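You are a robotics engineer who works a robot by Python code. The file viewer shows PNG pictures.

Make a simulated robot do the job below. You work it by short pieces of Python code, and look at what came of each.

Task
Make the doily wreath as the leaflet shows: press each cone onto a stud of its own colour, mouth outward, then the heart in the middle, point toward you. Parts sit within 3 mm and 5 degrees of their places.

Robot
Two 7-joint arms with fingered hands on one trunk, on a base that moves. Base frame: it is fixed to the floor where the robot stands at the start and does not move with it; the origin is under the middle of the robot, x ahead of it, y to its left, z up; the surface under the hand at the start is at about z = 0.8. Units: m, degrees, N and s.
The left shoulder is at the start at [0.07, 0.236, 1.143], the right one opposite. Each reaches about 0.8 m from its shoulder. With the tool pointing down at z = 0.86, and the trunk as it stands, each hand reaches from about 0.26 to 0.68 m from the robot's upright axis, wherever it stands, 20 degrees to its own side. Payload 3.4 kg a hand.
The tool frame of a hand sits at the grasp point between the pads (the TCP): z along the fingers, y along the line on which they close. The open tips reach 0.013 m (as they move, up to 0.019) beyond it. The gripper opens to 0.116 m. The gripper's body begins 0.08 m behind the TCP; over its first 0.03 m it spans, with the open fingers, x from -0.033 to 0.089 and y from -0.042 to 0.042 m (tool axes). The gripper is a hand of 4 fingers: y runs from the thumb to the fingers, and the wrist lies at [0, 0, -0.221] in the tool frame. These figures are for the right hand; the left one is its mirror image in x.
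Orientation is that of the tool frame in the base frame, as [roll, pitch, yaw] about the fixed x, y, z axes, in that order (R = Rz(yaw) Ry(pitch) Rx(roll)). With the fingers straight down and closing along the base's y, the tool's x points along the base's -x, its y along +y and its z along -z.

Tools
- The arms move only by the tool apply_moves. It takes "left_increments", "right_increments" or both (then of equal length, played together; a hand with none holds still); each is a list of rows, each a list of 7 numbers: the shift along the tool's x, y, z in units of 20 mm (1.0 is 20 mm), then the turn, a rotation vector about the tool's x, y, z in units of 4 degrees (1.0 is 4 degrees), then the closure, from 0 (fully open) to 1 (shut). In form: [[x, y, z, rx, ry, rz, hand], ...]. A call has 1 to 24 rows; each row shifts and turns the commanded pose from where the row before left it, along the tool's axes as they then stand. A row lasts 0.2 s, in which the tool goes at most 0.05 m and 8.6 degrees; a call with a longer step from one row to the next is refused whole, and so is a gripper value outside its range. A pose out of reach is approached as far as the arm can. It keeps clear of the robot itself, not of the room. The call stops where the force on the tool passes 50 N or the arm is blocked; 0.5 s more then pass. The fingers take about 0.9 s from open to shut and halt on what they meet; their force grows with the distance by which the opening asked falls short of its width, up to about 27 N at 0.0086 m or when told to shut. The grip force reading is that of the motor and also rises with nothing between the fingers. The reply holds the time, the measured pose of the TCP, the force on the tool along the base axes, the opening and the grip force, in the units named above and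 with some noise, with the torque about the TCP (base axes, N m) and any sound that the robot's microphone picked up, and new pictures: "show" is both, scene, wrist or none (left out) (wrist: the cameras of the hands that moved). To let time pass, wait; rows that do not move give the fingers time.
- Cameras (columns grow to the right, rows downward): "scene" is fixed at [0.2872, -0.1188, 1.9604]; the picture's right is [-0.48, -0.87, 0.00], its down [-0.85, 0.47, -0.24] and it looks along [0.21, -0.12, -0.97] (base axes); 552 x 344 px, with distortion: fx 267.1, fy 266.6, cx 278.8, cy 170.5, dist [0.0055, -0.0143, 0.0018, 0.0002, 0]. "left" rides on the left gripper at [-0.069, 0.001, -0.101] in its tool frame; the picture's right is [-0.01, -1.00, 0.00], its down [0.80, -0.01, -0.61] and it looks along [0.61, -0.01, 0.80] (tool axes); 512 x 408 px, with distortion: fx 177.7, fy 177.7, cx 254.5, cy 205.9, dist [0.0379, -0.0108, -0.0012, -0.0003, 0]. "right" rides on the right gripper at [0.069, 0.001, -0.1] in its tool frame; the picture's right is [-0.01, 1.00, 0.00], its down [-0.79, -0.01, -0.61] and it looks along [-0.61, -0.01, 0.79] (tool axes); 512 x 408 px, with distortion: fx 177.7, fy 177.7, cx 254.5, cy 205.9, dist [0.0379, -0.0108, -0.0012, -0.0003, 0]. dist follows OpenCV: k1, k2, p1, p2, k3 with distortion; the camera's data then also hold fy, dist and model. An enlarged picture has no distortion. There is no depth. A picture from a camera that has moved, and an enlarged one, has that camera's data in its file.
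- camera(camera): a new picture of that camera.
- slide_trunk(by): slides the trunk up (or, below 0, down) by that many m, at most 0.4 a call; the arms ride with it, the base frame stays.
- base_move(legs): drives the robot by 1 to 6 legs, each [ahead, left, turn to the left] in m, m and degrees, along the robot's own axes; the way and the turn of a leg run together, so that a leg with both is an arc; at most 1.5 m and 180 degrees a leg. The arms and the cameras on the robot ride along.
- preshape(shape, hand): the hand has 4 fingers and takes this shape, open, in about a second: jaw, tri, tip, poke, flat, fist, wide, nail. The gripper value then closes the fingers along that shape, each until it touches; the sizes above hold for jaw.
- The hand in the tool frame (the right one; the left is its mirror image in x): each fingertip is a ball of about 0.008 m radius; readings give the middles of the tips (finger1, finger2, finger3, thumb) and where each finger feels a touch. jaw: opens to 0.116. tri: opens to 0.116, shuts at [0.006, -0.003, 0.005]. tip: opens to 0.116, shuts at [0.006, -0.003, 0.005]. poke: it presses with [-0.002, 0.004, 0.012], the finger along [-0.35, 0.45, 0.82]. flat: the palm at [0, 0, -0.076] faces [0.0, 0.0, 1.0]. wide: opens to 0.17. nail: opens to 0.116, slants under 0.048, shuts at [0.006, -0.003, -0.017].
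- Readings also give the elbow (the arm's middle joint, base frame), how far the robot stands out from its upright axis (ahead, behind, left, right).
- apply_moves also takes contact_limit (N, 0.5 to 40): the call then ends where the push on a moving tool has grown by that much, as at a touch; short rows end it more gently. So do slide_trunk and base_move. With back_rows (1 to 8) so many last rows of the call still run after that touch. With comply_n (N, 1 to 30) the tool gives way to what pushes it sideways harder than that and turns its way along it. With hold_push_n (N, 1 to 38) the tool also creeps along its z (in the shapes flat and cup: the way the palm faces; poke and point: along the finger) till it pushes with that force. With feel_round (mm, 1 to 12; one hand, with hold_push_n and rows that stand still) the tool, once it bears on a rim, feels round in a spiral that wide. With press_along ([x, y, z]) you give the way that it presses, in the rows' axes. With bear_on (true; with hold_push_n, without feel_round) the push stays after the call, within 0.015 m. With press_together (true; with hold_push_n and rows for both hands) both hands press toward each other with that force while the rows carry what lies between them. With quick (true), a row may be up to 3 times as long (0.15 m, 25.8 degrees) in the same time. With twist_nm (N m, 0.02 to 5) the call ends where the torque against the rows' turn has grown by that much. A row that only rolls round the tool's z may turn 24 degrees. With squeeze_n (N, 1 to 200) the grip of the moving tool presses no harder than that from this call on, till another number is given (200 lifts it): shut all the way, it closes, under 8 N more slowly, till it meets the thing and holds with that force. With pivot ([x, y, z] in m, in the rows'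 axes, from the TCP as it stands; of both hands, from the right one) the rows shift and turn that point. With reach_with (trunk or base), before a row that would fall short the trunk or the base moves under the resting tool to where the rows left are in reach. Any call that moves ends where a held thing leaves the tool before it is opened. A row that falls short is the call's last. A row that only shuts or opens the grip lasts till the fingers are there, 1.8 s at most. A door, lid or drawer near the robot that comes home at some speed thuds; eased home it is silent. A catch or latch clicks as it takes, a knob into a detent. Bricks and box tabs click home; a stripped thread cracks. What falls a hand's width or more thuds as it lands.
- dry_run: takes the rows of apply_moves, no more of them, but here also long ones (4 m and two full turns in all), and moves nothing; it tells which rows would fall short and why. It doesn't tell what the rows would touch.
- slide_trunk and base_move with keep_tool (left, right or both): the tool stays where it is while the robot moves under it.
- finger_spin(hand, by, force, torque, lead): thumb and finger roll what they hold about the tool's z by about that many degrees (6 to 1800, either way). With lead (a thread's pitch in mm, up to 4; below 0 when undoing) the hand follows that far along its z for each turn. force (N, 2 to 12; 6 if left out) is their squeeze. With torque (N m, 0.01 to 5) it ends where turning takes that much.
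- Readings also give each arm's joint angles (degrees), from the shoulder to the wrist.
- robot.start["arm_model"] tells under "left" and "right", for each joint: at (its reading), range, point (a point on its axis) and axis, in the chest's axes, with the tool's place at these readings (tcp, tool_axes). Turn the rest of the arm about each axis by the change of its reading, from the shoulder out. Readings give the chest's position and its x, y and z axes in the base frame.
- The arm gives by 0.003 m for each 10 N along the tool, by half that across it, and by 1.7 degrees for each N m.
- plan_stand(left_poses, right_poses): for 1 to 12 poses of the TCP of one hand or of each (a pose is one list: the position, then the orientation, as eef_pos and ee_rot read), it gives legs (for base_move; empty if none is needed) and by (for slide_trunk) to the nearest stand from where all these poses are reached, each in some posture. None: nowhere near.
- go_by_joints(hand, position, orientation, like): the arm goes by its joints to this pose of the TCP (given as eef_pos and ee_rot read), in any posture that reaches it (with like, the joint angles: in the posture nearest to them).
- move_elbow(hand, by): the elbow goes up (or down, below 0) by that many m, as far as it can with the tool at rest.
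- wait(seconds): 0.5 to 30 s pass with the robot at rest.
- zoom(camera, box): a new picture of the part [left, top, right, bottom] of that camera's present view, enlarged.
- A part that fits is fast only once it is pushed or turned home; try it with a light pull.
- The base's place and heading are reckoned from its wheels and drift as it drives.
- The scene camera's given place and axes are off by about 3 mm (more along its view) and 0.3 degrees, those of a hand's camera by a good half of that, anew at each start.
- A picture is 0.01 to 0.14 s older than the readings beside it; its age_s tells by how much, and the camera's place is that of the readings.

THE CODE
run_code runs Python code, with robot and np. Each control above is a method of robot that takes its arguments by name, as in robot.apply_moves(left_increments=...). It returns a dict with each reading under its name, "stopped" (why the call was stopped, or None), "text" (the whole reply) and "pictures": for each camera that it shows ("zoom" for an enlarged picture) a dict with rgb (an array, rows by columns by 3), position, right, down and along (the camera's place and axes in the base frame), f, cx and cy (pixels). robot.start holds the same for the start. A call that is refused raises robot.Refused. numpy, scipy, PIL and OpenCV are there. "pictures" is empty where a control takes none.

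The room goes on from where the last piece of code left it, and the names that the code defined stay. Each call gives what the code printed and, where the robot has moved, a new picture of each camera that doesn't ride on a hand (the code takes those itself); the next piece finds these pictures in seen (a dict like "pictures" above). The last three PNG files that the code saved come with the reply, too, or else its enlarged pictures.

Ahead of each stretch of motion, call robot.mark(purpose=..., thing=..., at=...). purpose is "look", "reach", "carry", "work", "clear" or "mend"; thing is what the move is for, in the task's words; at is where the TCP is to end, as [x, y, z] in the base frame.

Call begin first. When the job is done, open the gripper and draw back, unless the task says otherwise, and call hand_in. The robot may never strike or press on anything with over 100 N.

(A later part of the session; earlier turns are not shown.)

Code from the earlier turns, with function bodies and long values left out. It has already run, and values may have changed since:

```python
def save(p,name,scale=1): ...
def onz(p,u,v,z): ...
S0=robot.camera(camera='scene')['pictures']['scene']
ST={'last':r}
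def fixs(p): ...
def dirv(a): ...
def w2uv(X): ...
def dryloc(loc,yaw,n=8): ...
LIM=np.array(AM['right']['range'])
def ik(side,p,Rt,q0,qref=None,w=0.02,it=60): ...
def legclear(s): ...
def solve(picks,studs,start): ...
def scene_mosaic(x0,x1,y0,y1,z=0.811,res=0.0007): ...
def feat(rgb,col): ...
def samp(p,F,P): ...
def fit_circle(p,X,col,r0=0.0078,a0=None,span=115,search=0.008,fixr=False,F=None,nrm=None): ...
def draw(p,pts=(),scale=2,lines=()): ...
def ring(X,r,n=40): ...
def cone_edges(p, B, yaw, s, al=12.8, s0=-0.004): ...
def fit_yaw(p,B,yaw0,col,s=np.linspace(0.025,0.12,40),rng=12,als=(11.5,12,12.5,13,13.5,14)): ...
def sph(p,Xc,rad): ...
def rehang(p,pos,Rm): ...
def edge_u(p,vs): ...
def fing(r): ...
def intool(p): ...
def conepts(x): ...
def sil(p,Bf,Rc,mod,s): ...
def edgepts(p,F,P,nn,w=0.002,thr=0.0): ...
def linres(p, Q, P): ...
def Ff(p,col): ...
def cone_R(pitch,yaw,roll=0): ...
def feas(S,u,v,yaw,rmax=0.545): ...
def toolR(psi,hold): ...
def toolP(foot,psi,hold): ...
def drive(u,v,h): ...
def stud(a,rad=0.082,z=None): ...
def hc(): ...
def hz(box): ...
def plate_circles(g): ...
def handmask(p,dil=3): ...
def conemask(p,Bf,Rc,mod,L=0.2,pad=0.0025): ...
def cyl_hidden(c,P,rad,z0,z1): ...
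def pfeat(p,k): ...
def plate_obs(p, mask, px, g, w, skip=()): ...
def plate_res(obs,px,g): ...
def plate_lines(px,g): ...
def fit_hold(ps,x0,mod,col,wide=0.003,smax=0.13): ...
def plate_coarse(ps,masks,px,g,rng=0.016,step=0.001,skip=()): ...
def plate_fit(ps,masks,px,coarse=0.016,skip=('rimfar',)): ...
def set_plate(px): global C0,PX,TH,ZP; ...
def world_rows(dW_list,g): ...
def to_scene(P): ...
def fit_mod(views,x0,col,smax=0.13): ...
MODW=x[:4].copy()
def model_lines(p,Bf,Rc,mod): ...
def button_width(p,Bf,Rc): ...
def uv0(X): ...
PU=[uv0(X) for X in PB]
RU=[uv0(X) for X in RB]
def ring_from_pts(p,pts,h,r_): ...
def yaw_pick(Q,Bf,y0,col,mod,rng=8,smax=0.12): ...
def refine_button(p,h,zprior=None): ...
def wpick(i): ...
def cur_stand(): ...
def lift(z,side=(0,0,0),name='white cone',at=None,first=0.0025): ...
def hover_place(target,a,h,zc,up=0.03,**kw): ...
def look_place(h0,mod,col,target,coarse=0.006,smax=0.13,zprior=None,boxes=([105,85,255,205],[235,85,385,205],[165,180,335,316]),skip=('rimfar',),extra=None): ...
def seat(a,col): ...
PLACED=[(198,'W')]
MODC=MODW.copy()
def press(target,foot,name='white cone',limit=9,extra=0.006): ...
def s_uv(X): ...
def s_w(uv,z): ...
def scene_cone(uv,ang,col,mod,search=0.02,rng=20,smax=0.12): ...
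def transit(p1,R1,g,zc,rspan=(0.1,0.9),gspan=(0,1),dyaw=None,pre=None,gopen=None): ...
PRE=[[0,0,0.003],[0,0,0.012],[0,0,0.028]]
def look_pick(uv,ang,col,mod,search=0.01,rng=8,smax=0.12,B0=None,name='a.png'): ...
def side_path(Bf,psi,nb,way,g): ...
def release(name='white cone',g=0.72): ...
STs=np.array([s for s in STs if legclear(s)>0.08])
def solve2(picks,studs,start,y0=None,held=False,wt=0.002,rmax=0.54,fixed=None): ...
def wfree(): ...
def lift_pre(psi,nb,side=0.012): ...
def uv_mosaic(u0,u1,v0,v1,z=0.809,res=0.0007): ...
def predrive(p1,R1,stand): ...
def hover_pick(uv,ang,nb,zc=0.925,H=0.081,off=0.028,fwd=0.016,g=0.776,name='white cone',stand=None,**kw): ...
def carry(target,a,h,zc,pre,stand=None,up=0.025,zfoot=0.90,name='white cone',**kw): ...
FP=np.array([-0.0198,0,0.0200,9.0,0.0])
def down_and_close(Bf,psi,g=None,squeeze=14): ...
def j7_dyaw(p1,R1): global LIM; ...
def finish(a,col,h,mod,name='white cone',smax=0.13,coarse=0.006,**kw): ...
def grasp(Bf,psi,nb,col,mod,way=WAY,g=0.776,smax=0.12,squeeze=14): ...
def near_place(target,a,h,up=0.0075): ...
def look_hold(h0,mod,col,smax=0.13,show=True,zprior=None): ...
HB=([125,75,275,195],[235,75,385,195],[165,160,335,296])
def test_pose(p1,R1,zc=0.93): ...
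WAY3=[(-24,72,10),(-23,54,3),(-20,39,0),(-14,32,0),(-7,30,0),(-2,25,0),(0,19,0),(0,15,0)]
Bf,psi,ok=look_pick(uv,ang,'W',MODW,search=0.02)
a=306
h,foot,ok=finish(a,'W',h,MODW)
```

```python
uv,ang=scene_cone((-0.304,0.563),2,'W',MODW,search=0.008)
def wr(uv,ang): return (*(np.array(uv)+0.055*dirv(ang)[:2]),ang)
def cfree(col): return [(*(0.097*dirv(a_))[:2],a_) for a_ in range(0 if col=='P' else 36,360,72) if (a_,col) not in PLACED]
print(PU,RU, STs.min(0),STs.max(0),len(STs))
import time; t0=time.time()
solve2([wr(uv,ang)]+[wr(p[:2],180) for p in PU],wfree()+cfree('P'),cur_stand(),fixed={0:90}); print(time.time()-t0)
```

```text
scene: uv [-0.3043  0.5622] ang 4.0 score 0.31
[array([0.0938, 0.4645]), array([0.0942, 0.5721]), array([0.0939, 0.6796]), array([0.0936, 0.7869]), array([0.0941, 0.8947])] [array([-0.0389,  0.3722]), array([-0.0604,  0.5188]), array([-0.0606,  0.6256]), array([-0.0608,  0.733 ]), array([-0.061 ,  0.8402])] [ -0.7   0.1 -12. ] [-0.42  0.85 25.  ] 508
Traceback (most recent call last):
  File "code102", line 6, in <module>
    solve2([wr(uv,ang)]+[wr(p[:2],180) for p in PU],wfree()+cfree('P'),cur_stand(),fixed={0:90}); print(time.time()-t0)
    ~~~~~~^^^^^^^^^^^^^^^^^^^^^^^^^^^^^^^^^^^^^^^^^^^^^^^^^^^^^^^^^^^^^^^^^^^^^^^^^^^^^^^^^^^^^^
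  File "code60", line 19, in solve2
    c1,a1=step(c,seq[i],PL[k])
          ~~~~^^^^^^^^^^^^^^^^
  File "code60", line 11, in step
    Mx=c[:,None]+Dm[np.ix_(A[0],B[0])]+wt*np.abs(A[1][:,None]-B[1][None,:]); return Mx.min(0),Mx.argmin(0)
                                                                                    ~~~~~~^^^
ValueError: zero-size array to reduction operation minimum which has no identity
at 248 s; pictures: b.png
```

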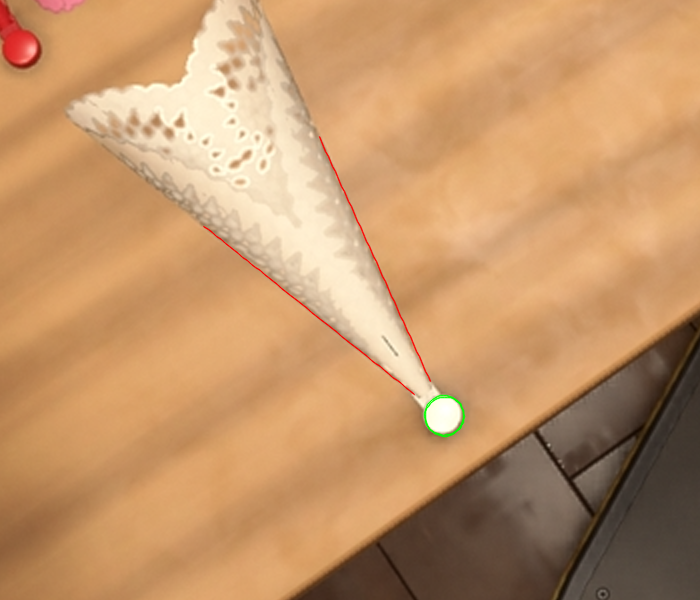

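```python
S=np.vstack([cur_stand(),STs]); print(cur_stand())
for nm,t in [('W5',wr(uv,ang))]+[(f'P{i+1}',wr(p,180)) for i,p in enumerate(PU)]+[(f'R{i+1}',wr(p,0)) for i,p in enumerate(RU)]+[('s',s) for s in wfree()+cfree('P')+cfree('R')]:
    ok,x,y,j7=feas(S,*t,0.54); print(nm,np.round(t,2),ok.sum(), S[ok].min(0) if ok.any() else '', S[ok].max(0) if ok.any() else '', 'cur',ok[0],np.round([x[0],y[0],j7[0]],2))
for k in ['fO','fM']: print(k,type(globals()[k]))
print(np.unique(STs[:,0]),np.unique(STs[:,1]),np.unique(STs[:,2]))
for v in np.unique(STs[:,1]): print(round(v,2),[(int(hh),STs[(abs(STs[:,1]-v)<1e-6)&(STs[:,2]==hh),0].max().round(2)) for hh in np.unique(STs[:,2]) if ((abs(STs[:,1]-v)<1e-6)&(STs[:,2]==hh)).any()])
print(ST['last']['text'])
print(LIM)
```

```text
[-0.5351  0.3513 25.3502]
W5 [-0.25  0.57  4.  ] 99 [ -0.7    0.35 -12.  ] [-0.54  0.85 25.  ] cur False [ 0.35  0.07 24.08]
P1 [  0.04   0.46 180.  ] 65 [ -0.66   0.4  -12.  ] [-0.42  0.8  25.  ] cur False [  0.57  -0.14 157.27]
P2 [  0.04   0.57 180.  ] 32 [-0.66  0.5  -5.  ] [-0.46  0.85 25.  ] cur False [  0.61  -0.05 146.67]
P3 [  0.04   0.68 180.  ] 15 [-0.66  0.55 15.  ] [-0.5   0.85 25.  ] cur False [   0.66    0.05 -154.65]
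P4 [  0.04   0.79 180.  ] 4 [-0.62  0.65 25.  ] [-0.54  0.8  25.  ] cur False [   0.7     0.15 -154.65]
P5 [  0.04   0.89 180.  ] 0   cur False [   0.75    0.25 -154.65]
R1 [0.02 0.37 0.  ] 171 [ -0.66   0.15 -12.  ] [-0.42    0.8    25.3502] cur True [  0.51  -0.22 -19.85]
R2 [-0.01  0.52  0.  ] 125 [ -0.7   0.3 -12. ] [-0.42    0.85   25.3502] cur True [  0.55  -0.08 -14.93]
R3 [-0.01  0.63  0.  ] 71 [-0.7  0.4  5. ] [-0.42  0.85 25.  ] cur False [  0.6    0.02 -26.7 ]
R4 [-0.01  0.73  0.  ] 32 [-0.7  0.5  5. ] [-0.42  0.85 25.  ] cur False [ 0.64  0.12 25.35]
R5 [-0.01  0.84  0.  ] 9 [-0.66  0.6  15.  ] [-0.5   0.85 25.  ] cur False [ 0.69  0.22 25.35]
s [ 0.    0.14 90.  ] 193 [ -0.7   0.1 -12. ] [-0.42    0.5    25.3502] cur True [   0.39   -0.42 -132.02]
s [0.1 0.  0. ] 128 [ -0.58   0.1  -12.  ] [-0.42    0.55   25.3502] cur True [  0.42  -0.59 -76.1 ]
s [ 0.03  0.09 72.  ] 205 [ -0.66   0.1  -12.  ] [-0.42    0.55   25.3502] cur True [   0.4    -0.48 -124.64]
s [ -0.08   0.06 144.  ] 129 [ -0.7   0.1 -12. ] [-0.42  0.65 25.  ] cur False [  0.29  -0.46 166.7 ]
s [ -0.08  -0.06 216.  ] 259 [ -0.7   0.1 -12. ] [-0.42    0.6    25.3502] cur True [ 0.24 -0.56 69.08]
s [  0.03  -0.09 288.  ] 166 [ -0.66   0.1  -12.  ] [-0.42    0.55   25.3502] cur True [  0.32  -0.64 -14.62]
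s [ 0.08  0.06 36.  ] 164 [ -0.62   0.1  -12.  ] [-0.42    0.55   25.3502] cur True [   0.43   -0.53 -100.14]
s [ -0.03   0.09 108.  ] 132 [ -0.7   0.1 -12. ] [-0.42    0.65   25.3502] cur True [   0.35   -0.45 -154.34]
s [ -0.1   0.  180. ] 260 [ -0.7   0.1 -12. ] [-0.42    0.6    25.3502] cur True [  0.25  -0.51 118.8 ]
s [ -0.03  -0.09 252.  ] 214 [ -0.7   0.1 -12. ] [-0.42    0.55   25.3502] cur True [ 0.27 -0.62 24.15]
s [  0.08  -0.06 324.  ] 135 [ -0.62   0.1  -12.  ] [-0.42    0.5    25.3502] cur True [  0.38  -0.63 -48.16]
fO <class 'scipy.interpolate._rgi.RegularGridInterpolator'>
fM <class 'scipy.interpolate._rgi.RegularGridInterpolator'>
[-0.7  -0.66 -0.62 -0.58 -0.54 -0.5  -0.46 -0.42] [0.1  0.15 0.2  0.25 0.3  0.35 0.4  0.45 0.5  0.55 0.6  0.65 0.7  0.75 0.8  0.85] [-12.  -5.   5.  15.  25.]
0.1 [(-12, np.float64(-0.42)), (-5, np.float64(-0.42)), (5, np.float64(-0.42)), (15, np.float64(-0.42)), (25, np.float64(-0.42))]
0.15 [(-12, np.float64(-0.42)), (-5, np.float64(-0.42)), (5, np.float64(-0.42)), (15, np.float64(-0.42)), (25, np.float64(-0.42))]
0.2 [(-12, np.float64(-0.42)), (-5, np.float64(-0.42)), (5, np.float64(-0.42)), (15, np.float64(-0.42)), (25, np.float64(-0.42))]
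0.25 [(-12, np.float64(-0.42)), (-5, np.float64(-0.42)), (5, np.float64(-0.42)), (15, np.float64(-0.42)), (25, np.float64(-0.42))]
0.3 [(-12, np.float64(-0.42)), (-5, np.float64(-0.42)), (5, np.float64(-0.42)), (15, np.float64(-0.42)), (25, np.float64(-0.42))]
0.35 [(-12, np.float64(-0.42)), (-5, np.float64(-0.42)), (5, np.float64(-0.42)), (15, np.float64(-0.42)), (25, np.float64(-0.42))]
0.4 [(-12, np.float64(-0.42)), (-5, np.float64(-0.42)), (5, np.float64(-0.42)), (15, np.float64(-0.42)), (25, np.float64(-0.42))]
0.45 [(-12, np.float64(-0.42)), (-5, np.float64(-0.42)), (5, np.float64(-0.42)), (15, np.float64(-0.42)), (25, np.float64(-0.42))]
0.5 [(-12, np.float64(-0.42)), (-5, np.float64(-0.42)), (5, np.float64(-0.42)), (15, np.float64(-0.42)), (25, np.float64(-0.42))]
0.55 [(-12, np.float64(-0.42)), (-5, np.float64(-0.42)), (5, np.float64(-0.42)), (15, np.float64(-0.42)), (25, np.float64(-0.42))]
0.6 [(-12, np.float64(-0.42)), (-5, np.float64(-0.46)), (5, np.float64(-0.54)), (15, np.float64(-0.54)), (25, np.float64(-0.5))]
0.65 [(-12, np.float64(-0.58)), (-5, np.float64(-0.58)), (5, np.float64(-0.58)), (15, np.float64(-0.58)), (25, np.float64(-0.54))]
0.7 [(-12, np.float64(-0.62)), (-5, np.float64(-0.62)), (5, np.float64(-0.62)), (15, np.float64(-0.58)), (25, np.float64(-0.58))]
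0.75 [(-12, np.float64(-0.66)), (-5, np.float64(-0.66)), (5, np.float64(-0.62)), (15, np.float64(-0.62)), (25, np.float64(-0.58))]
0.8 [(-12, np.float64(-0.66)), (-5, np.float64(-0.66)), (5, np.float64(-0.62)), (15, np.float64(-0.62)), (25, np.float64(-0.62))]
0.85 [(-12, np.float64(-0.66)), (-5, np.float64(-0.66)), (5, np.float64(-0.62)), (15, np.float64(-0.62)), (25, np.float64(-0.66))]
time: 248.3
left_eef_pos: [0.3475, 0.1075, 1.0821]
left_ee_rot: [179.9, -0.1, -151.2]
left_contact_force: [0.3, 0.5, -0.2]
left_ft_torque: [0.04, -0.02, 0.04]
left_finger_gap: 0.1159
left_grip_force: 0.1
left_shape: jaw
left_fingertips: [[-0.0187, 0.0659, 0.0046], [0.0197, 0.0664, 0.0052], [0.0183, -0.0655, 0.0044], [-0.0189, -0.0663, 0.0057]]
left_joint angles: [108.4, 79.1, -79.5, 112.0, -75.0, 115.0, -53.4]
left_elbow: [0.0724, 0.1151, 1.1667]
right_eef_pos: [0.8067, -0.7909, 0.8272]
right_ee_rot: [-180.0, 10.8, -49.0]
right_contact_force: [1.2, -2.3, 3.2]
right_ft_torque: [0.09, 0.09, 0.06]
right_finger_gap: 0.0117
right_grip_force: 13.9
right_shape: tip
right_fingertips: [[0.0192, 0.0172, 0.0042], [-0.0198, 0.0042, 0.0041], [-0.019, -0.0062, 0.004], [0.0189, -0.0142, 0.0045]]
right_touch: [[0.02, 0.013, 0.0032], -, -, [0.0188, -0.0106, 0.0042]]
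right_joint angles: [46.2, 82.4, -58.0, 51.2, -79.3, 85.4, -46.3]
right_elbow: [0.5387, -0.7721, 1.1049]
right joints allow a turn about the tool's z of: [210.0, -120.0]
trunk travel left (down, up): [-0.646, 0.294]
robot x, y, heading: [0.1852, -0.3894, 28.6]
stands out: [0.476, 0.263, 0.563, 0.766]
chest position: [0.1887, -0.3897, 1.139]
chest axes: [[0.8766, 0.4812, -0.0015], [-0.4812, 0.8766, 0.0007], [0.0017, 0.0001, 1.0]]
heard: snap
stopped in row 10 (right hand): the force on the tool changed by as much as was asked; the commanded pose now lies on the row's line, as far along as the tool got
[[ -66.  170.]
 [ -23.  147.]
 [-147.  147.]
 [   2.  144.]
 [-164.  164.]
 [-115.  115.]
 [-172.  172.]]
at 248 s; pictures: none, as the robot has not moved
```

```python
S=fixs(S0)
for px_ in [(55,262),(62,275),(90,335),(130,225),(145,215)]: print(px_, s_uv(onz(S,*px_,0.0)))
save(robot.zoom(camera='scene',box=[0,150,310,344])['pictures']['zoom'],'a.png')
print(min(legclear(s) for s in STs))
ex=[(u,v,hh) for u in np.arange(-0.66,-0.459,0.02) for v in np.arange(0.55,0.86,0.05) for hh in (20,25,30,35,40) if legclear((u,v,hh))>0.075]
STs0=STs.copy(); STs=np.unique(np.round(np.vstack([STs0,ex]),3),axis=0); print(len(STs))
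S=np.vstack([cur_stand(),STs])
for i in (3,4):
    ok,x,y,j7=feas(S,*wr(PU[i],180),0.545); print(i+1,ok.sum()); 
    for k in np.where(ok)[0][:40]: print('  ',S[k],np.round([x[k],y[k],j7[k],np.hypot(x[k]-0.07,y[k]+0.237),legclear(S[k])],3))
```

```text
(55, 262) [0.3445 1.9592]
(62, 275) [0.2371 1.9535]
(90, 335) [-0.2123  1.955 ]
(130, 225) [0.2713 1.4116]
(145, 215) [0.2731 1.2902]
0.0812804610253205
710
4 62
   [-0.66  0.7  40.  ] [  0.591  -0.383 137.137   0.541   0.171]
   [-0.66  0.75 35.  ] [  0.593  -0.371 133.793   0.54    0.147]
   [-0.66  0.75 40.  ] [  0.559  -0.421 137.119   0.522   0.139]
   [-0.66  0.8  30.  ] [  0.598  -0.361 129.305   0.543   0.127]
   [-0.66  0.8  35.  ] [  0.565  -0.411 132.724   0.525   0.118]
   [-0.66  0.8  40.  ] [  0.527  -0.459 135.04    0.508   0.107]
   [-0.66  0.85 30.  ] [  0.573  -0.404 127.517   0.53    0.102]
   [-0.66  0.85 35.  ] [  0.536  -0.452 129.903   0.513   0.09 ]
   [-0.66  0.85 40.  ] [  0.495  -0.497 131.485   0.498   0.08 ]
   [-0.64  0.7  35.  ] [  0.606  -0.318 138.857   0.542   0.159]
   [-0.64  0.7  40.  ] [  0.576  -0.37  143.043   0.523   0.155]
   [-0.64  0.75 30.  ] [  0.606  -0.307 135.282   0.541   0.134]
   [-0.64  0.75 35.  ] [  0.577  -0.359 139.425   0.522   0.13 ]
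   [-0.64  0.75 40.  ] [  0.544  -0.408 141.908   0.503   0.123]
   [-0.64  0.8  25.  ] [  0.61   -0.299 130.49    0.543   0.115]
   [-0.64  0.8  30.  ] [  0.581  -0.351 134.849   0.524   0.109]
   [-0.64  0.8  35.  ] [  0.548  -0.4   137.625   0.505   0.102]
   [-0.64  0.8  40.  ] [  0.511  -0.446 139.295   0.489   0.091]
   [-0.64  0.85 25.  ] [  0.588  -0.344 129.331   0.529   0.094]
   [-0.64  0.85 30.  ] [  0.556  -0.394 132.363   0.511   0.084]
   [-0.62  0.65 40.  ] [  0.593  -0.318 147.294   0.529   0.172]
   [-0.62  0.7  30.  ] [  0.614  -0.254 139.904   0.544   0.142]
   [-0.62  0.7  35.  ] [  0.589  -0.307 144.64    0.524   0.143]
   [-0.62  0.7  40.  ] [  0.56   -0.357 147.692   0.505   0.14 ]
   [-0.62  0.75 25.  ] [  0.613  -0.245 136.385   0.543   0.118]
   [-0.62  0.75 30.  ] [  0.589  -0.297 141.046   0.522   0.117]
   [-0.62  0.75 35.  ] [  0.561  -0.348 144.096   0.503   0.114]
   [-0.62  0.75 40.  ] [  0.528  -0.395 146.225   0.485   0.108]
   [-0.62  0.8  20.  ] [  0.614  -0.238 131.554   0.544   0.098]
   [-0.62  0.8  25.  ] [  0.591  -0.29  136.457   0.524   0.097]
   [-0.62  0.8  30.  ] [  0.564  -0.341 139.615   0.505   0.092]
   [-0.62  0.8  35.  ] [  0.532  -0.389 141.791   0.486   0.085]
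   [-0.62  0.8  40.  ] [  0.496  -0.433 143.257   0.469   0.076]
   [-0.62  0.85 20.  ] [  0.597  -0.285 130.93    0.529   0.081]
   [-0.62  0.85 25.  ] [  0.57   -0.336 134.308   0.51    0.075]
   [-0.6  0.6 40. ] [  0.609  -0.267 149.707   0.54    0.189]
   [-0.6   0.65 35.  ] [  0.602  -0.254 148.603   0.532   0.155]
   [-0.6   0.65 40.  ] [  0.577  -0.306 152.354   0.512   0.157]
   [-0.6  0.7 30. ] [  0.597  -0.244 146.039   0.527   0.125]
   [-0.6  0.7 35. ] [  0.573  -0.295 149.628   0.506   0.126]
5 13
   [-0.66  0.8  40.  ] [  0.596  -0.377 136.906   0.545   0.107]
   [-0.66  0.85 35.  ] [  0.598  -0.364 133.714   0.543   0.09 ]
   [-0.66  0.85 40.  ] [  0.564  -0.415 137.151   0.525   0.08 ]
   [-0.64  0.8  40.  ] [  0.581  -0.364 142.715   0.527   0.091]
   [-0.64  0.85 30.  ] [  0.61   -0.301 134.864   0.544   0.084]
   [-0.62  0.75 40.  ] [  0.598  -0.313 146.947   0.533   0.108]
   [-0.62  0.8  35.  ] [  0.594  -0.3   144.468   0.528   0.085]
   [-0.62  0.8  40.  ] [  0.566  -0.351 147.685   0.509   0.076]
   [-0.6   0.75 35.  ] [  0.607  -0.248 147.844   0.537   0.098]
   [-0.6   0.75 40.  ] [  0.583  -0.3   152.005   0.516   0.093]
   [-0.58  0.7  40.  ] [  0.599  -0.249 154.866   0.53    0.109]
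   [-0.58  0.75 30.  ] [  0.609  -0.184 148.228   0.541   0.082]
   [-0.58  0.75 35.  ] [  0.59   -0.237 153.231   0.52    0.081]
at 248 s; pictures: a.png
```

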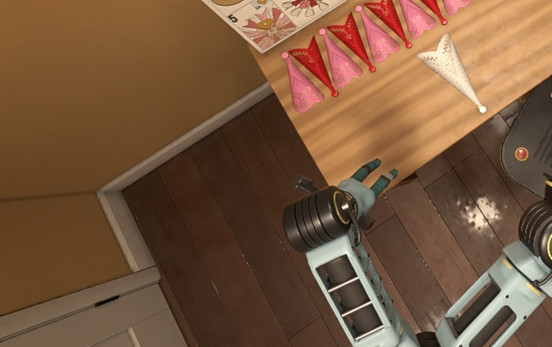

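```python
t0=time.time()
solve2([wr(uv,ang)]+[wr(p[:2],180) for p in PU],wfree()+cfree('P'),cur_stand(),fixed={0:90}); print(time.time()-t0)
```

```text
cost 5.31
pick [-0.54  0.4  25.  ] [ 0.33  0.03 25.94] -> stud 90 [-0.54  0.4  25.  ] [   0.38   -0.47 -140.33]
pick [-0.54  0.4  15.  ] [  0.58  -0.09 148.09] -> stud 288 [-0.54  0.4  15.  ] [  0.42  -0.62 -22.71]
pick [-0.54  0.5  15.  ] [  0.58  -0.08 147.58] -> stud 72 [-0.54  0.5  15.  ] [   0.45   -0.54 -150.04]
pick [-0.5   0.55 15.  ] [  0.55  -0.01 154.83] -> stud 216 [-0.5   0.55 15.  ] [ 0.25 -0.7  32.04]
pick [-0.54  0.65 25.  ] [  0.58  -0.12 154.83] -> stud 144 [-0.54  0.65 20.  ] [  0.23  -0.72 103.15]
pick [-0.58  0.7  40.  ] [  0.6   -0.25 154.87] -> stud 0 [-0.46  0.55 25.  ] [   0.27   -0.73 -110.22]
0.15745878219604492
at 248 s; pictures: none, as the robot has not moved
```

```python
SF=np.array([(u,v,hh) for u in np.arange(-0.66,-0.419,0.01) for v in np.arange(0.3,0.86,0.0125) for hh in np.arange(-10,41,2.5) if legclear((u,v,hh))>0.075]); print(len(SF))
def common(ts,anyof=None,rmax=0.54,n=8,ref=None):
    ok=np.ones(len(SF),bool); mg=np.full(len(SF),9.)
    for t in ts:
        o,x,y,j7=feas(SF,*t,rmax); ok&=o; mg=np.minimum(mg,np.minimum((rmax-np.hypot(x-0.07,y+0.237))/0.02,(155-np.abs(j7))/5))
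    ref=cur_stand() if ref is None else np.array(ref); idx=np.where(ok)[0]; print('count',len(idx))
    d=np.hypot(*(SF[idx,:2]-ref[:2]).T)+0.004*np.abs(SF[idx,2]-ref[2])-0.04*np.minimum(mg[idx],1.2)
    for k in idx[np.argsort(d)[:n]]:
        print(np.round(SF[k],3),[tuple(np.round([float(z[0]) for z in feas(SF[k:k+1],*t,rmax)[1:]],2)) for t in ts] if 0 else ' '.join(str(np.round([z[0] for z in feas(SF[k:k+1],*t,rmax)[1:]],2)) for t in ts),
              '' if anyof is None else [(t[2],int(feas(SF[k:k+1],*t,rmax)[3][0])) for t in anyof if feas(SF[k:k+1],*t,rmax)[0][0]])
common([wr(uv,ang),wfree()[0],wr(PU[0],180)],cfree('P'))
common([wr(uv,ang),wfree()[0],wr(PU[0],180),wr(PU[1],180)],cfree('P'))
```

```text
16556
count 437
[-0.57   0.388 25.   ] [ 0.37  0.03 20.  ] [   0.41   -0.47 -141.76] [  0.58  -0.19 149.44] [(72, -134), (216, 60), (288, -25)]
[-0.56   0.375 25.   ] [ 0.36  0.04 21.11] [   0.41   -0.45 -138.64] [  0.58  -0.17 151.7 ] [(0, -84), (72, -131), (216, 63), (288, -21)]
[-0.57   0.375 25.   ] [ 0.37  0.04 19.36] [   0.42   -0.46 -139.88] [  0.59  -0.18 149.17] [(0, -86), (72, -132), (216, 63), (288, -22)]
[-0.56   0.388 22.5  ] [ 0.36  0.05 19.97] [   0.42   -0.44 -140.6 ] [  0.58  -0.16 149.75] [(0, -87), (72, -133), (216, 62), (288, -23)]
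[-0.57   0.363 27.5  ] [ 0.38  0.03 20.46] [   0.4    -0.46 -137.95] [  0.59  -0.19 151.02] [(0, -84), (72, -130), (216, 64), (288, -20)]
[-0.57  0.35 27.5 ] [ 0.38  0.04 19.63] [   0.41   -0.45 -136.12] [  0.59  -0.18 150.61] [(0, -81), (72, -128), (216, 67), (288, -18)]
[-0.57   0.363 25.   ] [ 0.38  0.05 18.64] [   0.42   -0.44 -138.01] [  0.59  -0.16 148.79] [(0, -84), (72, -130), (216, 66), (288, -19)]
[-0.57  0.4  25.  ] [ 0.36  0.02 20.48] [   0.41   -0.48 -143.69] [  0.58  -0.2  149.62] [(72, -136), (144, 154), (216, 57), (288, -28)]
count 52
[-0.55   0.425 25.   ] [ 0.33  0.   24.94] [   0.38   -0.49 -145.59] [  0.55  -0.21 153.63] [  0.6   -0.12 151.23] [(0, -93), (72, -138), (144, 150), (216, 52), (288, -32)]
[-0.56   0.438 27.5  ] [ 0.33 -0.03 24.83] [   0.36   -0.52 -149.28] [  0.54  -0.25 152.51] [  0.59  -0.16 152.1 ] [(72, -142), (144, 145)]
[-0.56   0.425 27.5  ] [ 0.34 -0.02 24.7 ] [   0.36   -0.51 -147.07] [  0.55  -0.24 153.01] [  0.6   -0.15 151.42] [(72, -140), (144, 148), (288, -34)]
[-0.56   0.413 30.   ] [ 0.35 -0.02 26.  ] [   0.35   -0.52 -145.44] [  0.54  -0.25 154.63] [  0.6   -0.16 153.08] [(0, -92), (72, -138), (144, 149), (288, -33)]
[-0.55   0.425 27.5  ] [ 0.33 -0.01 26.56] [   0.36   -0.51 -146.08] [  0.54  -0.24 154.92] [  0.59  -0.14 153.93] [(0, -93), (72, -139), (144, 148), (288, -33)]
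[-0.57  0.4  32.5 ] [ 0.36 -0.03 25.32] [   0.34   -0.53 -144.98] [  0.55  -0.27 154.26] [  0.61  -0.18 151.63] [(0, -92), (72, -138), (144, 150), (288, -33)]
[-0.57   0.438 30.   ] [ 0.34 -0.05 24.43] [   0.34   -0.54 -150.94] [  0.54  -0.28 151.72] [  0.59  -0.19 151.94] [(72, -144), (144, 143)]
[-0.57   0.425 30.   ] [ 0.35 -0.04 24.31] [   0.35   -0.53 -148.64] [  0.55  -0.27 152.27] [  0.6   -0.18 151.24] [(72, -141), (144, 146)]
at 248 s; pictures: none, as the robot has not moved
```

```python
r=release()
r=hover_pick(uv,ang,0,H=0.085,off=0.0,fwd=0.012,pre=PRE,zc=0.94,stand=(-0.555,0.425,26))
Bf,psi,ok=look_pick(uv,ang,'W',MODW,search=0.02); print(ok)
```

```text
t 249.9 pos [0.8064, -0.7894, 0.8272] rot [-179.9, 10.6, -49.1] F [-0.1, 0.0, -1.0] gap 0.0347 gf 0.2 q [45.8, 83.0, -58.1, 52.4, -78.9, 84.8, -45.7] stop None
   > right joints allow a turn about the tool's z of: [210.0, -120.0]
   tips [[0.0191, 0.0278, 0.0032], [-0.0187, 0.0242, 0.0039], [-0.0193, -0.024, 0.0043], [0.0192, -0.0249, 0.0054]] touch None
turn 56 [ 79.  21. -84. 118. -90.  92.  29.] 0.0
20 rows; every row is in reach
t 255.2 pos [0.4392, -0.2388, 0.9025] rot [179.8, 8.8, 6.5] F [1.0, 0.5, -0.9] gap 0.0266 gf 0.0 q [72.4, 19.7, -79.1, 118.4, -94.7, 97.8, 29.3] stop None
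   > right joints allow a turn about the tool's z of: [140.0, -200.0]
base [0.1595, -0.3135, 29.1] wanted [ 0.1612 -0.317 ] 29.249776657737595
t 257.0 pos [0.4129, -0.163, 0.9023] rot [179.9, 8.8, 6.9] F [-0.5, -0.8, -1.0] gap 0.0264 gf 0.0 q [72.4, 19.8, -79.1, 118.4, -94.7, 97.7, 29.2] stop None
button [ 0.4038 -0.1666  0.8013] uv [-0.3042  0.5614] r 8.1 n 48 yaw rel 4.0
True
at 257 s; pictures: scene, a.png
```

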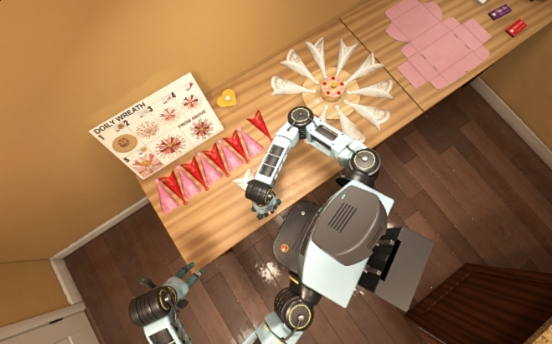

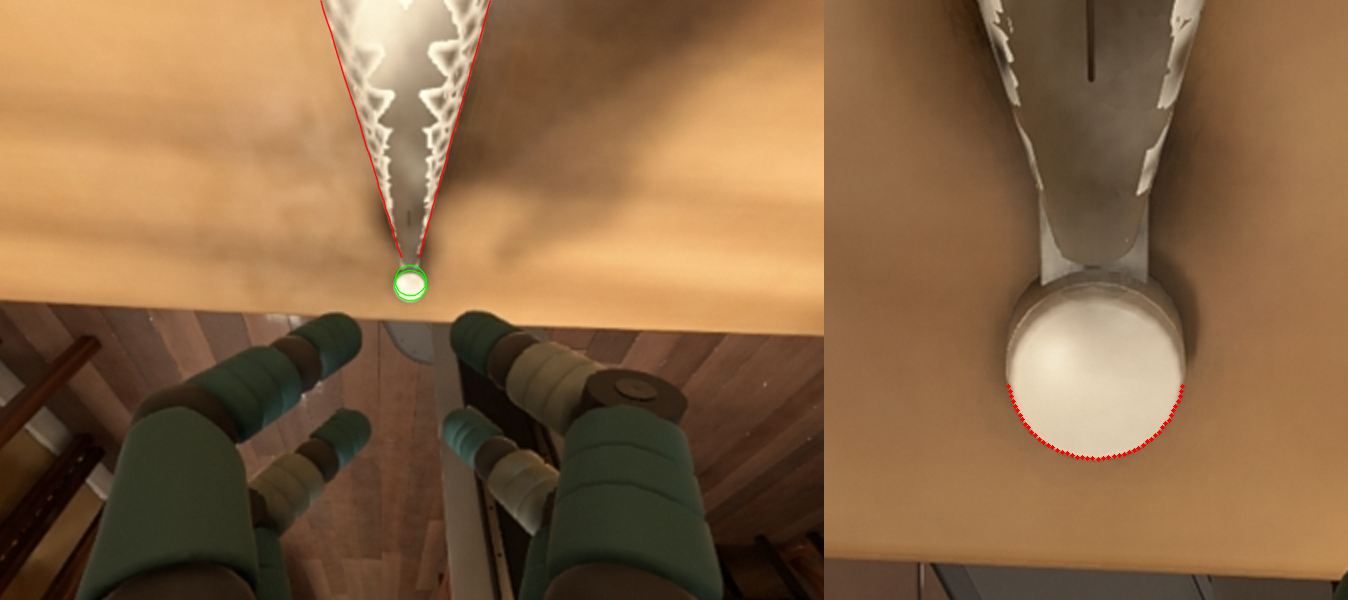

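```python
WAY0=[(0,82,9),(0,60,4),(0,38,1),(0,23,0),(0,15,0)]
r=grasp(Bf,psi,0,'W',MODW,way=WAY0)
h=look_hold(FP+[0.002,0,0,0,0],MODW,'W')
```

```text
t 258.5 pos [0.4281, -0.1623, 0.8226] rot [179.8, 8.9, 7.0] F [0.3, 0.3, -0.1] gap 0.0264 gf 0.0 q [66.1, 22.4, -86.8, 113.9, -104.5, 90.0, 22.7] stop None
   > right joints allow a turn about the tool's z of: [160.0, -190.0]
   tips [[0.0187, 0.022, 0.0055], [-0.019, 0.0209, 0.0046], [-0.0189, -0.0211, 0.004], [0.0189, -0.0212, 0.0056]] touch None
button [ 0.4048 -0.1661  0.8013] uv [-0.3032  0.5618] r 7.95 n 48 yaw rel 3.5
t 259.8 pos [0.4267, -0.1646, 0.8177] rot [-180.0, 9.1, 7.0] F [-0.2, -0.4, 1.6] gap 0.0268 gf 0.0 q [65.5, 22.7, -87.2, 113.9, -105.0, 89.3, 22.4] stop stopped in row 4 (right hand): the force on the tool changed by as much as was asked; the commanded pose now lies on the row's line, as far along as the tool got
   > right_touch: [[0.0233, 0.0231, 0.0133], -, -, -]
   > right joints allow a turn about the tool's z of: [160.0, -190.0]
   > stopped in row 4 (right hand): the force on the tool changed by as much as was asked; the commanded pose now lies on the row's line, as far along as the tool got
   touch z 0.8177 planned 0.818
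t 261.4 pos [0.4261, -0.164, 0.8199] rot [-179.9, 9.3, 7.1] F [1.0, -0.7, -0.4] gap 0.0185 gf 12.3 q [65.6, 22.6, -87.0, 114.0, -104.8, 89.4, 22.5] stop None
   > right_touch: [[0.0201, 0.0112, 0.0043], -, -, [0.0198, -0.0117, 0.0032]]
   > right joints allow a turn about the tool's z of: [160.0, -190.0]
   tips [[0.0182, 0.0165, 0.0041], [-0.0189, 0.006, -0.0004], [-0.0189, -0.0065, -0.0003], [0.0186, -0.0166, 0.0038]] touch [[0.0201, 0.0112, 0.0043], None, None, [0.0198, -0.0117, 0.0032]]
hold [-0.0204  0.0006  0.0199  8.0666 -0.1227] 0.12 -> [-0.0173  0.0007  0.0169] seam 0.024 width 17.18 ok False z by width 0.0203
at 261 s; pictures: scene, b.png, a.png
```

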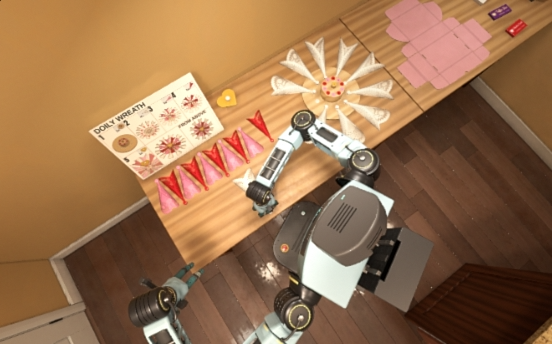

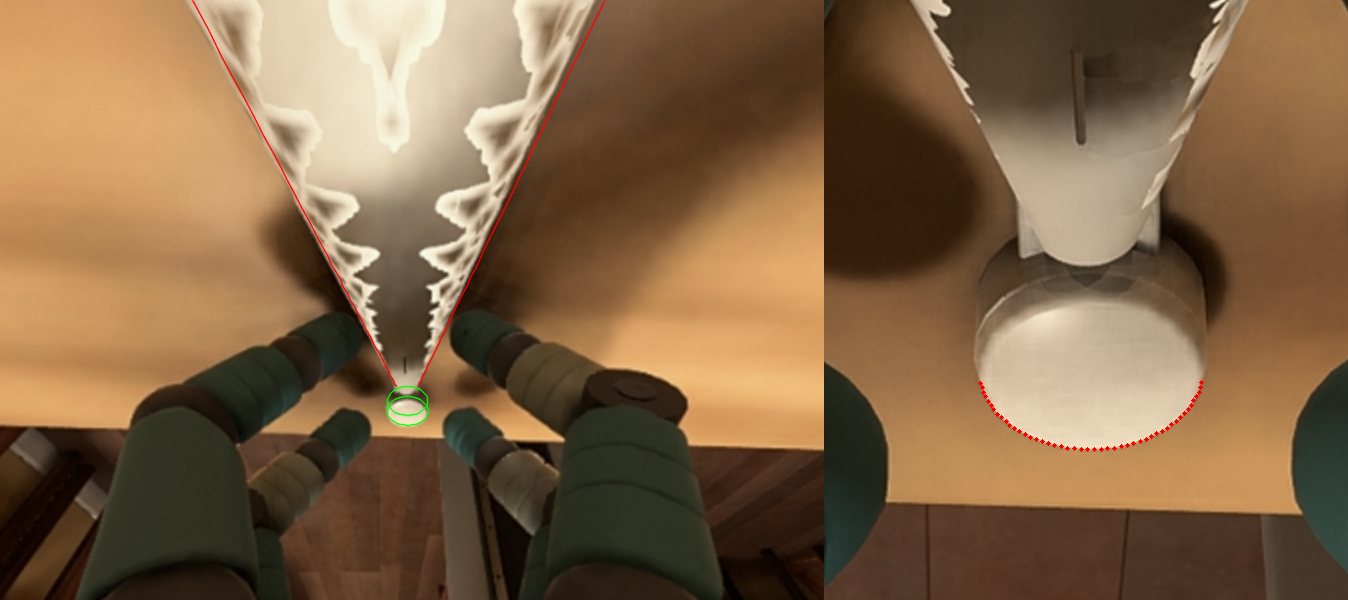

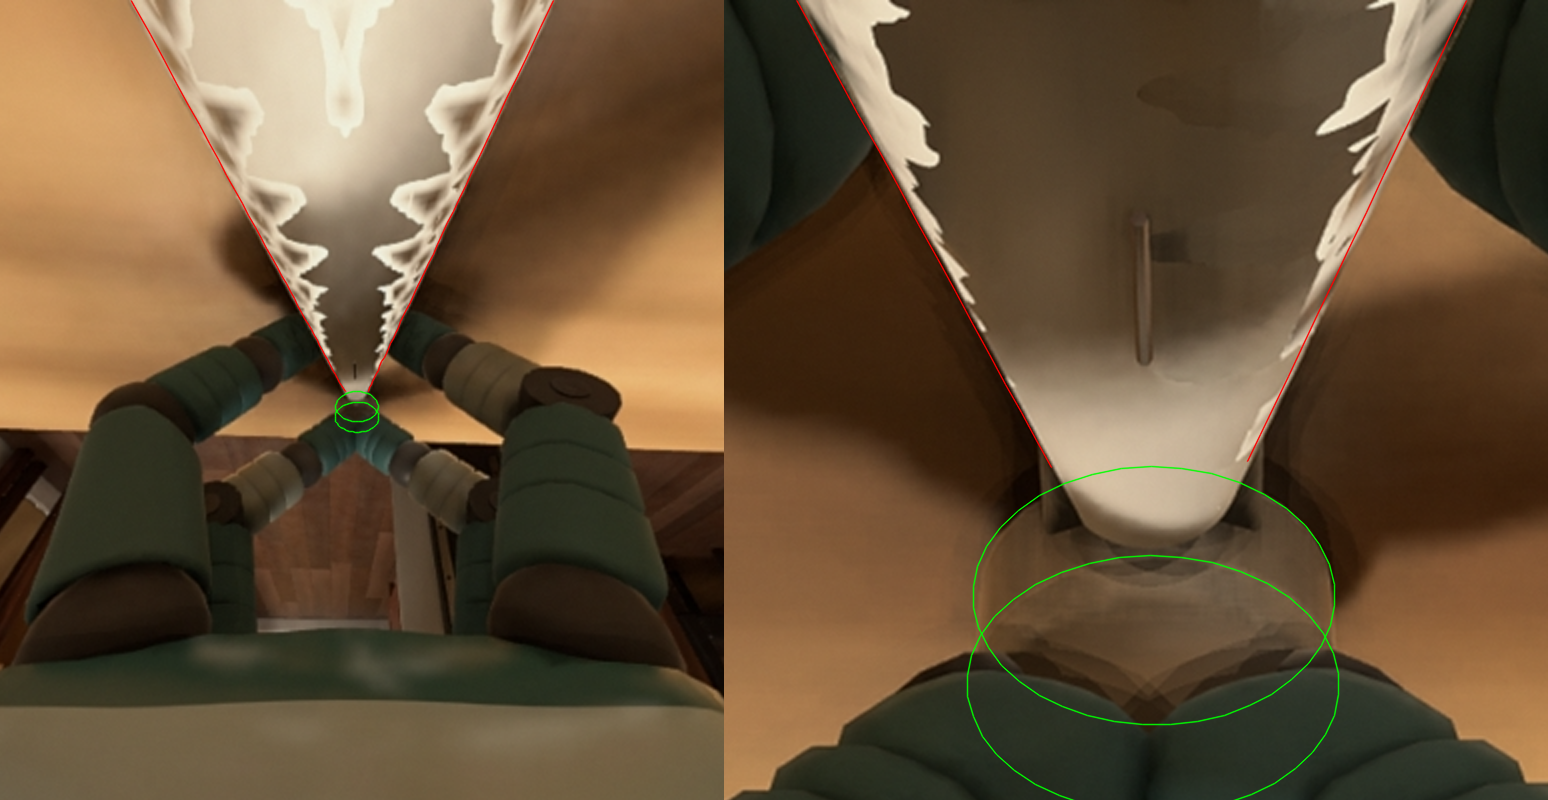

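```python
a=90; h=np.array([-0.0195,0.0006,0.0195,8.0,-0.1])
r=carry(stud(a),a,h,0.945,lift_pre(psi,0),up=0.035)
h,foot,Rc=look_place(h,MODW,'W',lambda:stud(a),coarse=0.015)
```

```text
turn 86 [  53.   96.  -66.  102.  -96.   81. -146.] 0.0
20 rows; every row is in reach
t 266.2 pos [0.7345, -0.605, 0.8648] rot [179.9, 7.9, 93.5] F [0.4, 1.0, 0.5] gap 0.0177 gf 13.7 q [64.3, 96.0, -76.1, 102.5, -96.8, 82.3, -146.1] stop None
   > right_touch: [[0.0195, 0.0108, 0.0041], -, -, [0.0197, -0.0103, 0.0036]]
   > right joints allow a turn about the tool's z of: [310.0, -20.0]
   tips [[0.0182, 0.0165, 0.0041], [-0.0189, 0.006, -0.0004], [-0.0189, -0.0065, -0.0003], [0.0187, -0.0158, 0.0039]] touch [[0.0195, 0.0108, 0.0041], None, None, [0.0197, -0.0103, 0.0036]]
hold [-0.0195  0.0009  0.0195  6.6232 -0.1175] 0.17 -> [-0.0175  0.0009  0.017 ] seam 0.029 width 17.30 ok True z by width 0.0171
plate [ 0.7408 -0.7092  0.8106  3.2034] 0.047 153 moved [1.4 0.6 0.2]
foot - stud (along, left, up) mm [ 2.75 -0.6  39.78] cone yaw rel plate 90.2 pitch -1.3 roll -0.1
at 266 s; pictures: scene, a.png
```

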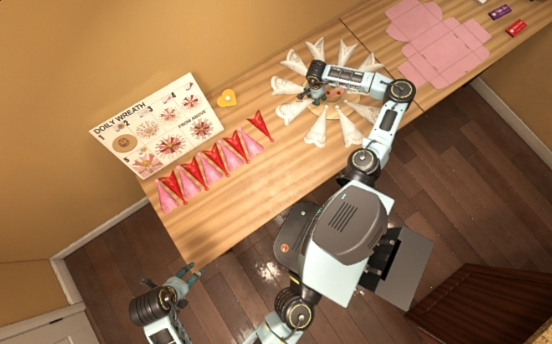

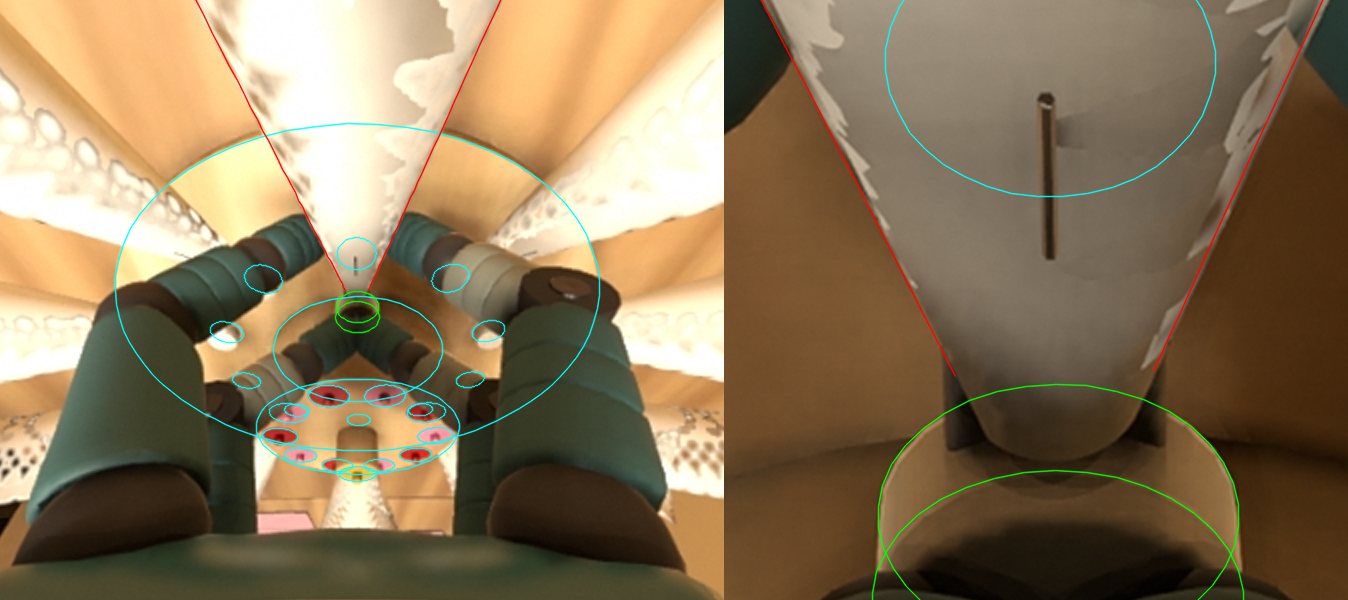

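```python
h,foot,ok=finish(a,'W',h,MODW)
uv,ang=scene_cone(PU[0],180,'P',MODC,search=0.005,rng=8,smax=0.09)
```

```text
t 267.6 pos [0.735, -0.6088, 0.832] rot [179.8, 6.6, 93.4] F [-0.9, 0.6, -0.6] gap 0.0177 gf 14.4 q [61.4, 95.1, -78.8, 100.2, -96.6, 75.8, -147.0] stop None
   > right_touch: [[0.0204, 0.0106, 0.0038], -, -, [0.0197, -0.0112, 0.0024]]
   > right joints allow a turn about the tool's z of: [310.0, -20.0]
hold [-0.0175  0.0008  0.017   6.6552 -0.2744] 0.17 -> [-0.0166  0.0009  0.0186] seam 0.029 width 16.60 ok True z by width 0.0203
plate [ 0.7407 -0.7091  0.811   3.1616] 0.044 148 moved [-0.1  0.2  0.4]
foot - stud (along, left, up) mm [-0.17 -0.85  4.47] cone yaw rel plate 90.0 pitch 0.1 roll -0.2
t 270.0 pos [0.7333, -0.6081, 0.8257] rot [179.5, 7.0, 93.3] F [0.5, -0.6, 1.9] gap 0.0183 gf 14.7 q [60.5, 95.2, -79.1, 100.9, -97.3, 74.6, -146.0] stop stopped in row 9 (right hand): the force on the tool changed by as much as was asked; the commanded pose now lies on the row's line, as far along as the tool got
   > right_touch: [[0.0197, 0.0112, 0.0035], -, -, [0.02, -0.011, 0.003]]
   > right joints allow a turn about the tool's z of: [310.0, -20.0]
   > heard: snap
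   > stopped in row 9 (right hand): the force on the tool changed by as much as was asked; the commanded pose now lies on the row's line, as far along as the tool got
   tips [[0.0182, 0.0165, 0.0041], [-0.0189, 0.006, -0.0004], [-0.0186, -0.004, 0.0003], [0.0175, -0.0163, 0.0039]] touch [[0.0197, 0.0112, 0.0035], None, None, [0.02, -0.011, 0.003]]
SNAP True
hold [-0.0193  0.0017  0.0185  6.3817  1.0832] 0.18 -> [-0.0182  0.0019  0.0172] seam 0.047 width 17.12 ok True z by width 0.0173
plate [ 0.741  -0.7099  0.8109  3.1604] 0.037 102 moved [ 0.3 -0.8 -0.1]
foot - stud (along, left, up) mm [-0.09 -0.02 -0.03] cone yaw rel plate 91.3 pitch -0.6 roll -0.4
scene: uv [0.0928 0.4626] ang 178.8 score 0.31
at 270 s; pictures: scene, a.png, b.png
```

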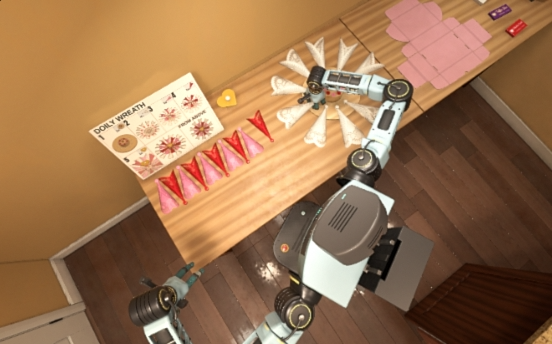

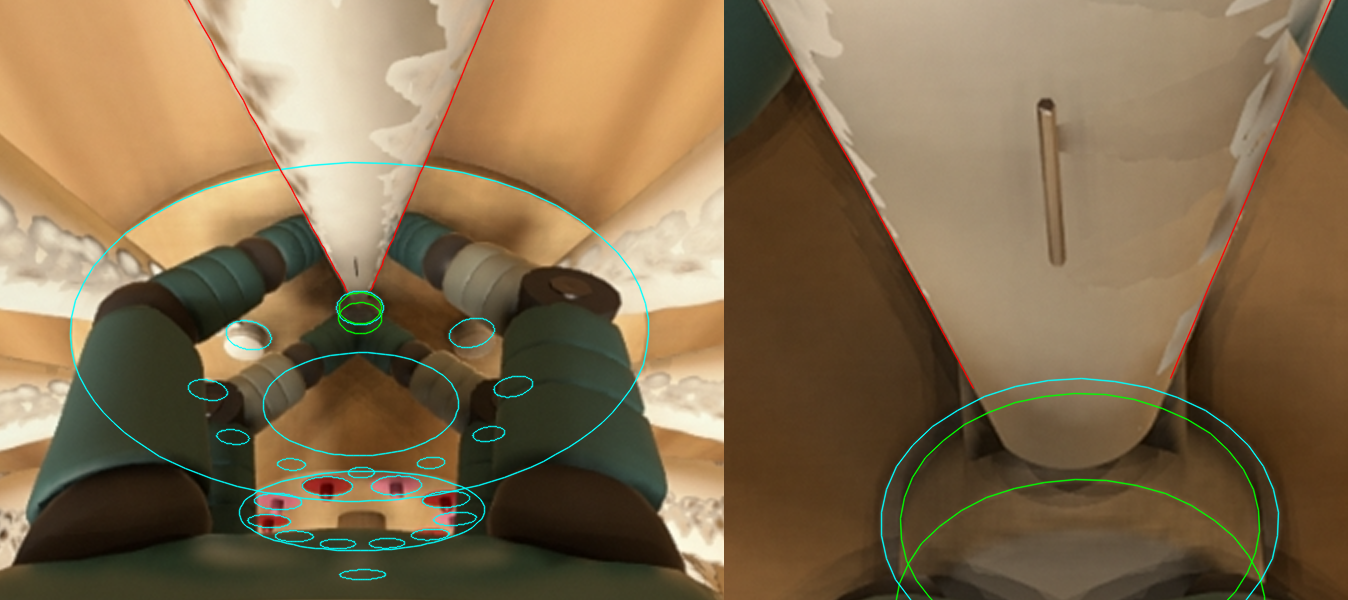

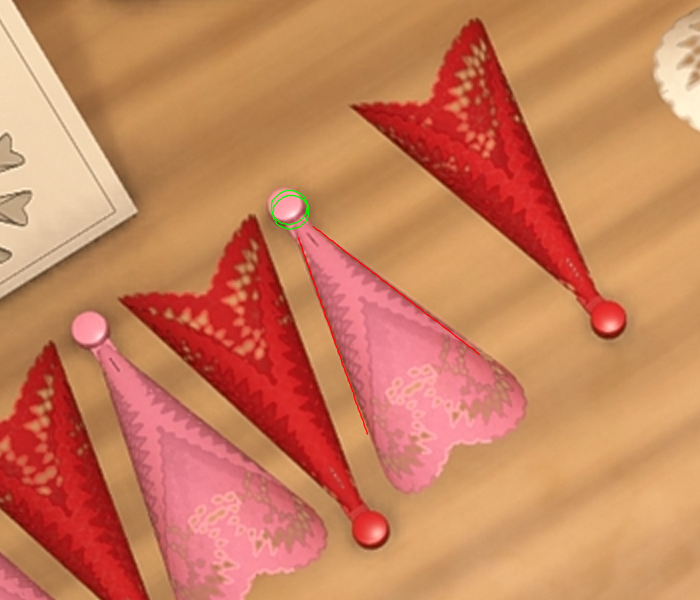

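```python
def feat(rgb,col):
    f=rgb.astype(float)+3
    if col=='W': return f[...,2]/f[...,0]
    if col=='P': return f[...,2]/f[...,1]
    if col=='Q': return 1.4*(f[...,2]-0.65*f[...,1])/f[...,0]
    if col=='R': return -f[...,1]/f[...,0]
    if col=='Y': return -f[...,2]/f[...,0]
for p in PU: print(scene_cone(p,180,'Q',MODC,search=0.005,rng=8,smax=0.09))
uv,ang=scene_cone(PU[0],180,'Q',MODC,search=0.005,rng=8,smax=0.09)
```

```text
scene: uv [0.0935 0.4631] ang 179.5 score 0.31
(array([0.0935, 0.4631]), np.float64(179.5))
scene: uv [0.0933 0.5714] ang 179.8 score 0.31
(array([0.0933, 0.5714]), np.float64(179.75))
scene: uv [0.0931 0.6794] ang 180.0 score 0.31
(array([0.0931, 0.6794]), np.float64(180.0))
scene: uv [0.094  0.7867] ang 179.5 score 0.31
(array([0.094 , 0.7867]), np.float64(179.5))
scene: uv [0.0938 0.8939] ang 179.0 score 0.31
(array([0.0938, 0.8939]), np.float64(179.0))
scene: uv [0.0935 0.4631] ang 179.5 score 0.31
at 270 s; pictures: b.png
```

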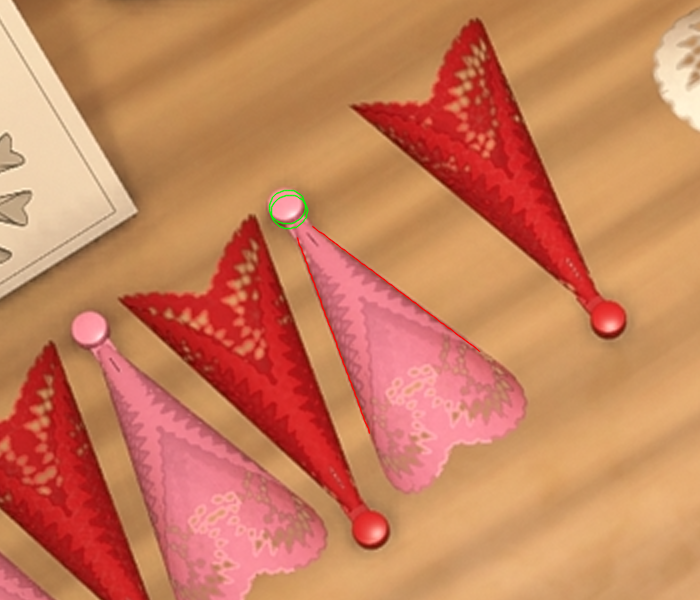

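```python
r=release()
r=hover_pick(uv,ang,-1,H=0.08,off=0.022,fwd=0.01,pre=PRE,zc=0.935,name='pink cone')
Bf,psi,ok=look_pick(uv,ang,'Q',MODC,search=0.012,smax=0.09); print(ok)
```

```text
t 272.1 pos [0.7324, -0.6061, 0.8264] rot [179.9, 6.6, 93.4] F [0.3, 0.3, -0.4] gap 0.0328 gf 0.1 q [60.6, 95.0, -78.8, 100.8, -96.8, 75.2, -146.2] stop None
   > right joints allow a turn about the tool's z of: [310.0, -20.0]
   tips [[0.019, 0.0255, 0.0052], [-0.0184, 0.0241, 0.0046], [-0.0191, -0.0241, 0.0039], [0.0184, -0.0239, 0.0052]] touch None
turn -271 [  80.   43.  -80.   80. -106.   88.  152.] 0.0
38 rows; every row is in reach
t 280.7 pos [0.7982, -0.2645, 0.8963] rot [-179.8, 8.9, -177.4] F [0.5, 0.4, 0.9] gap 0.0258 gf 0.1 q [72.6, 42.1, -68.3, 80.2, -112.5, 93.1, 150.7] stop None
   > right joints allow a turn about the tool's z of: [20.0, -320.0]
button [ 0.805  -0.2406  0.8013] uv [0.0897 0.4651] r 8.2 n 48 yaw rel 180.5
True
at 281 s; pictures: scene, a.png
```

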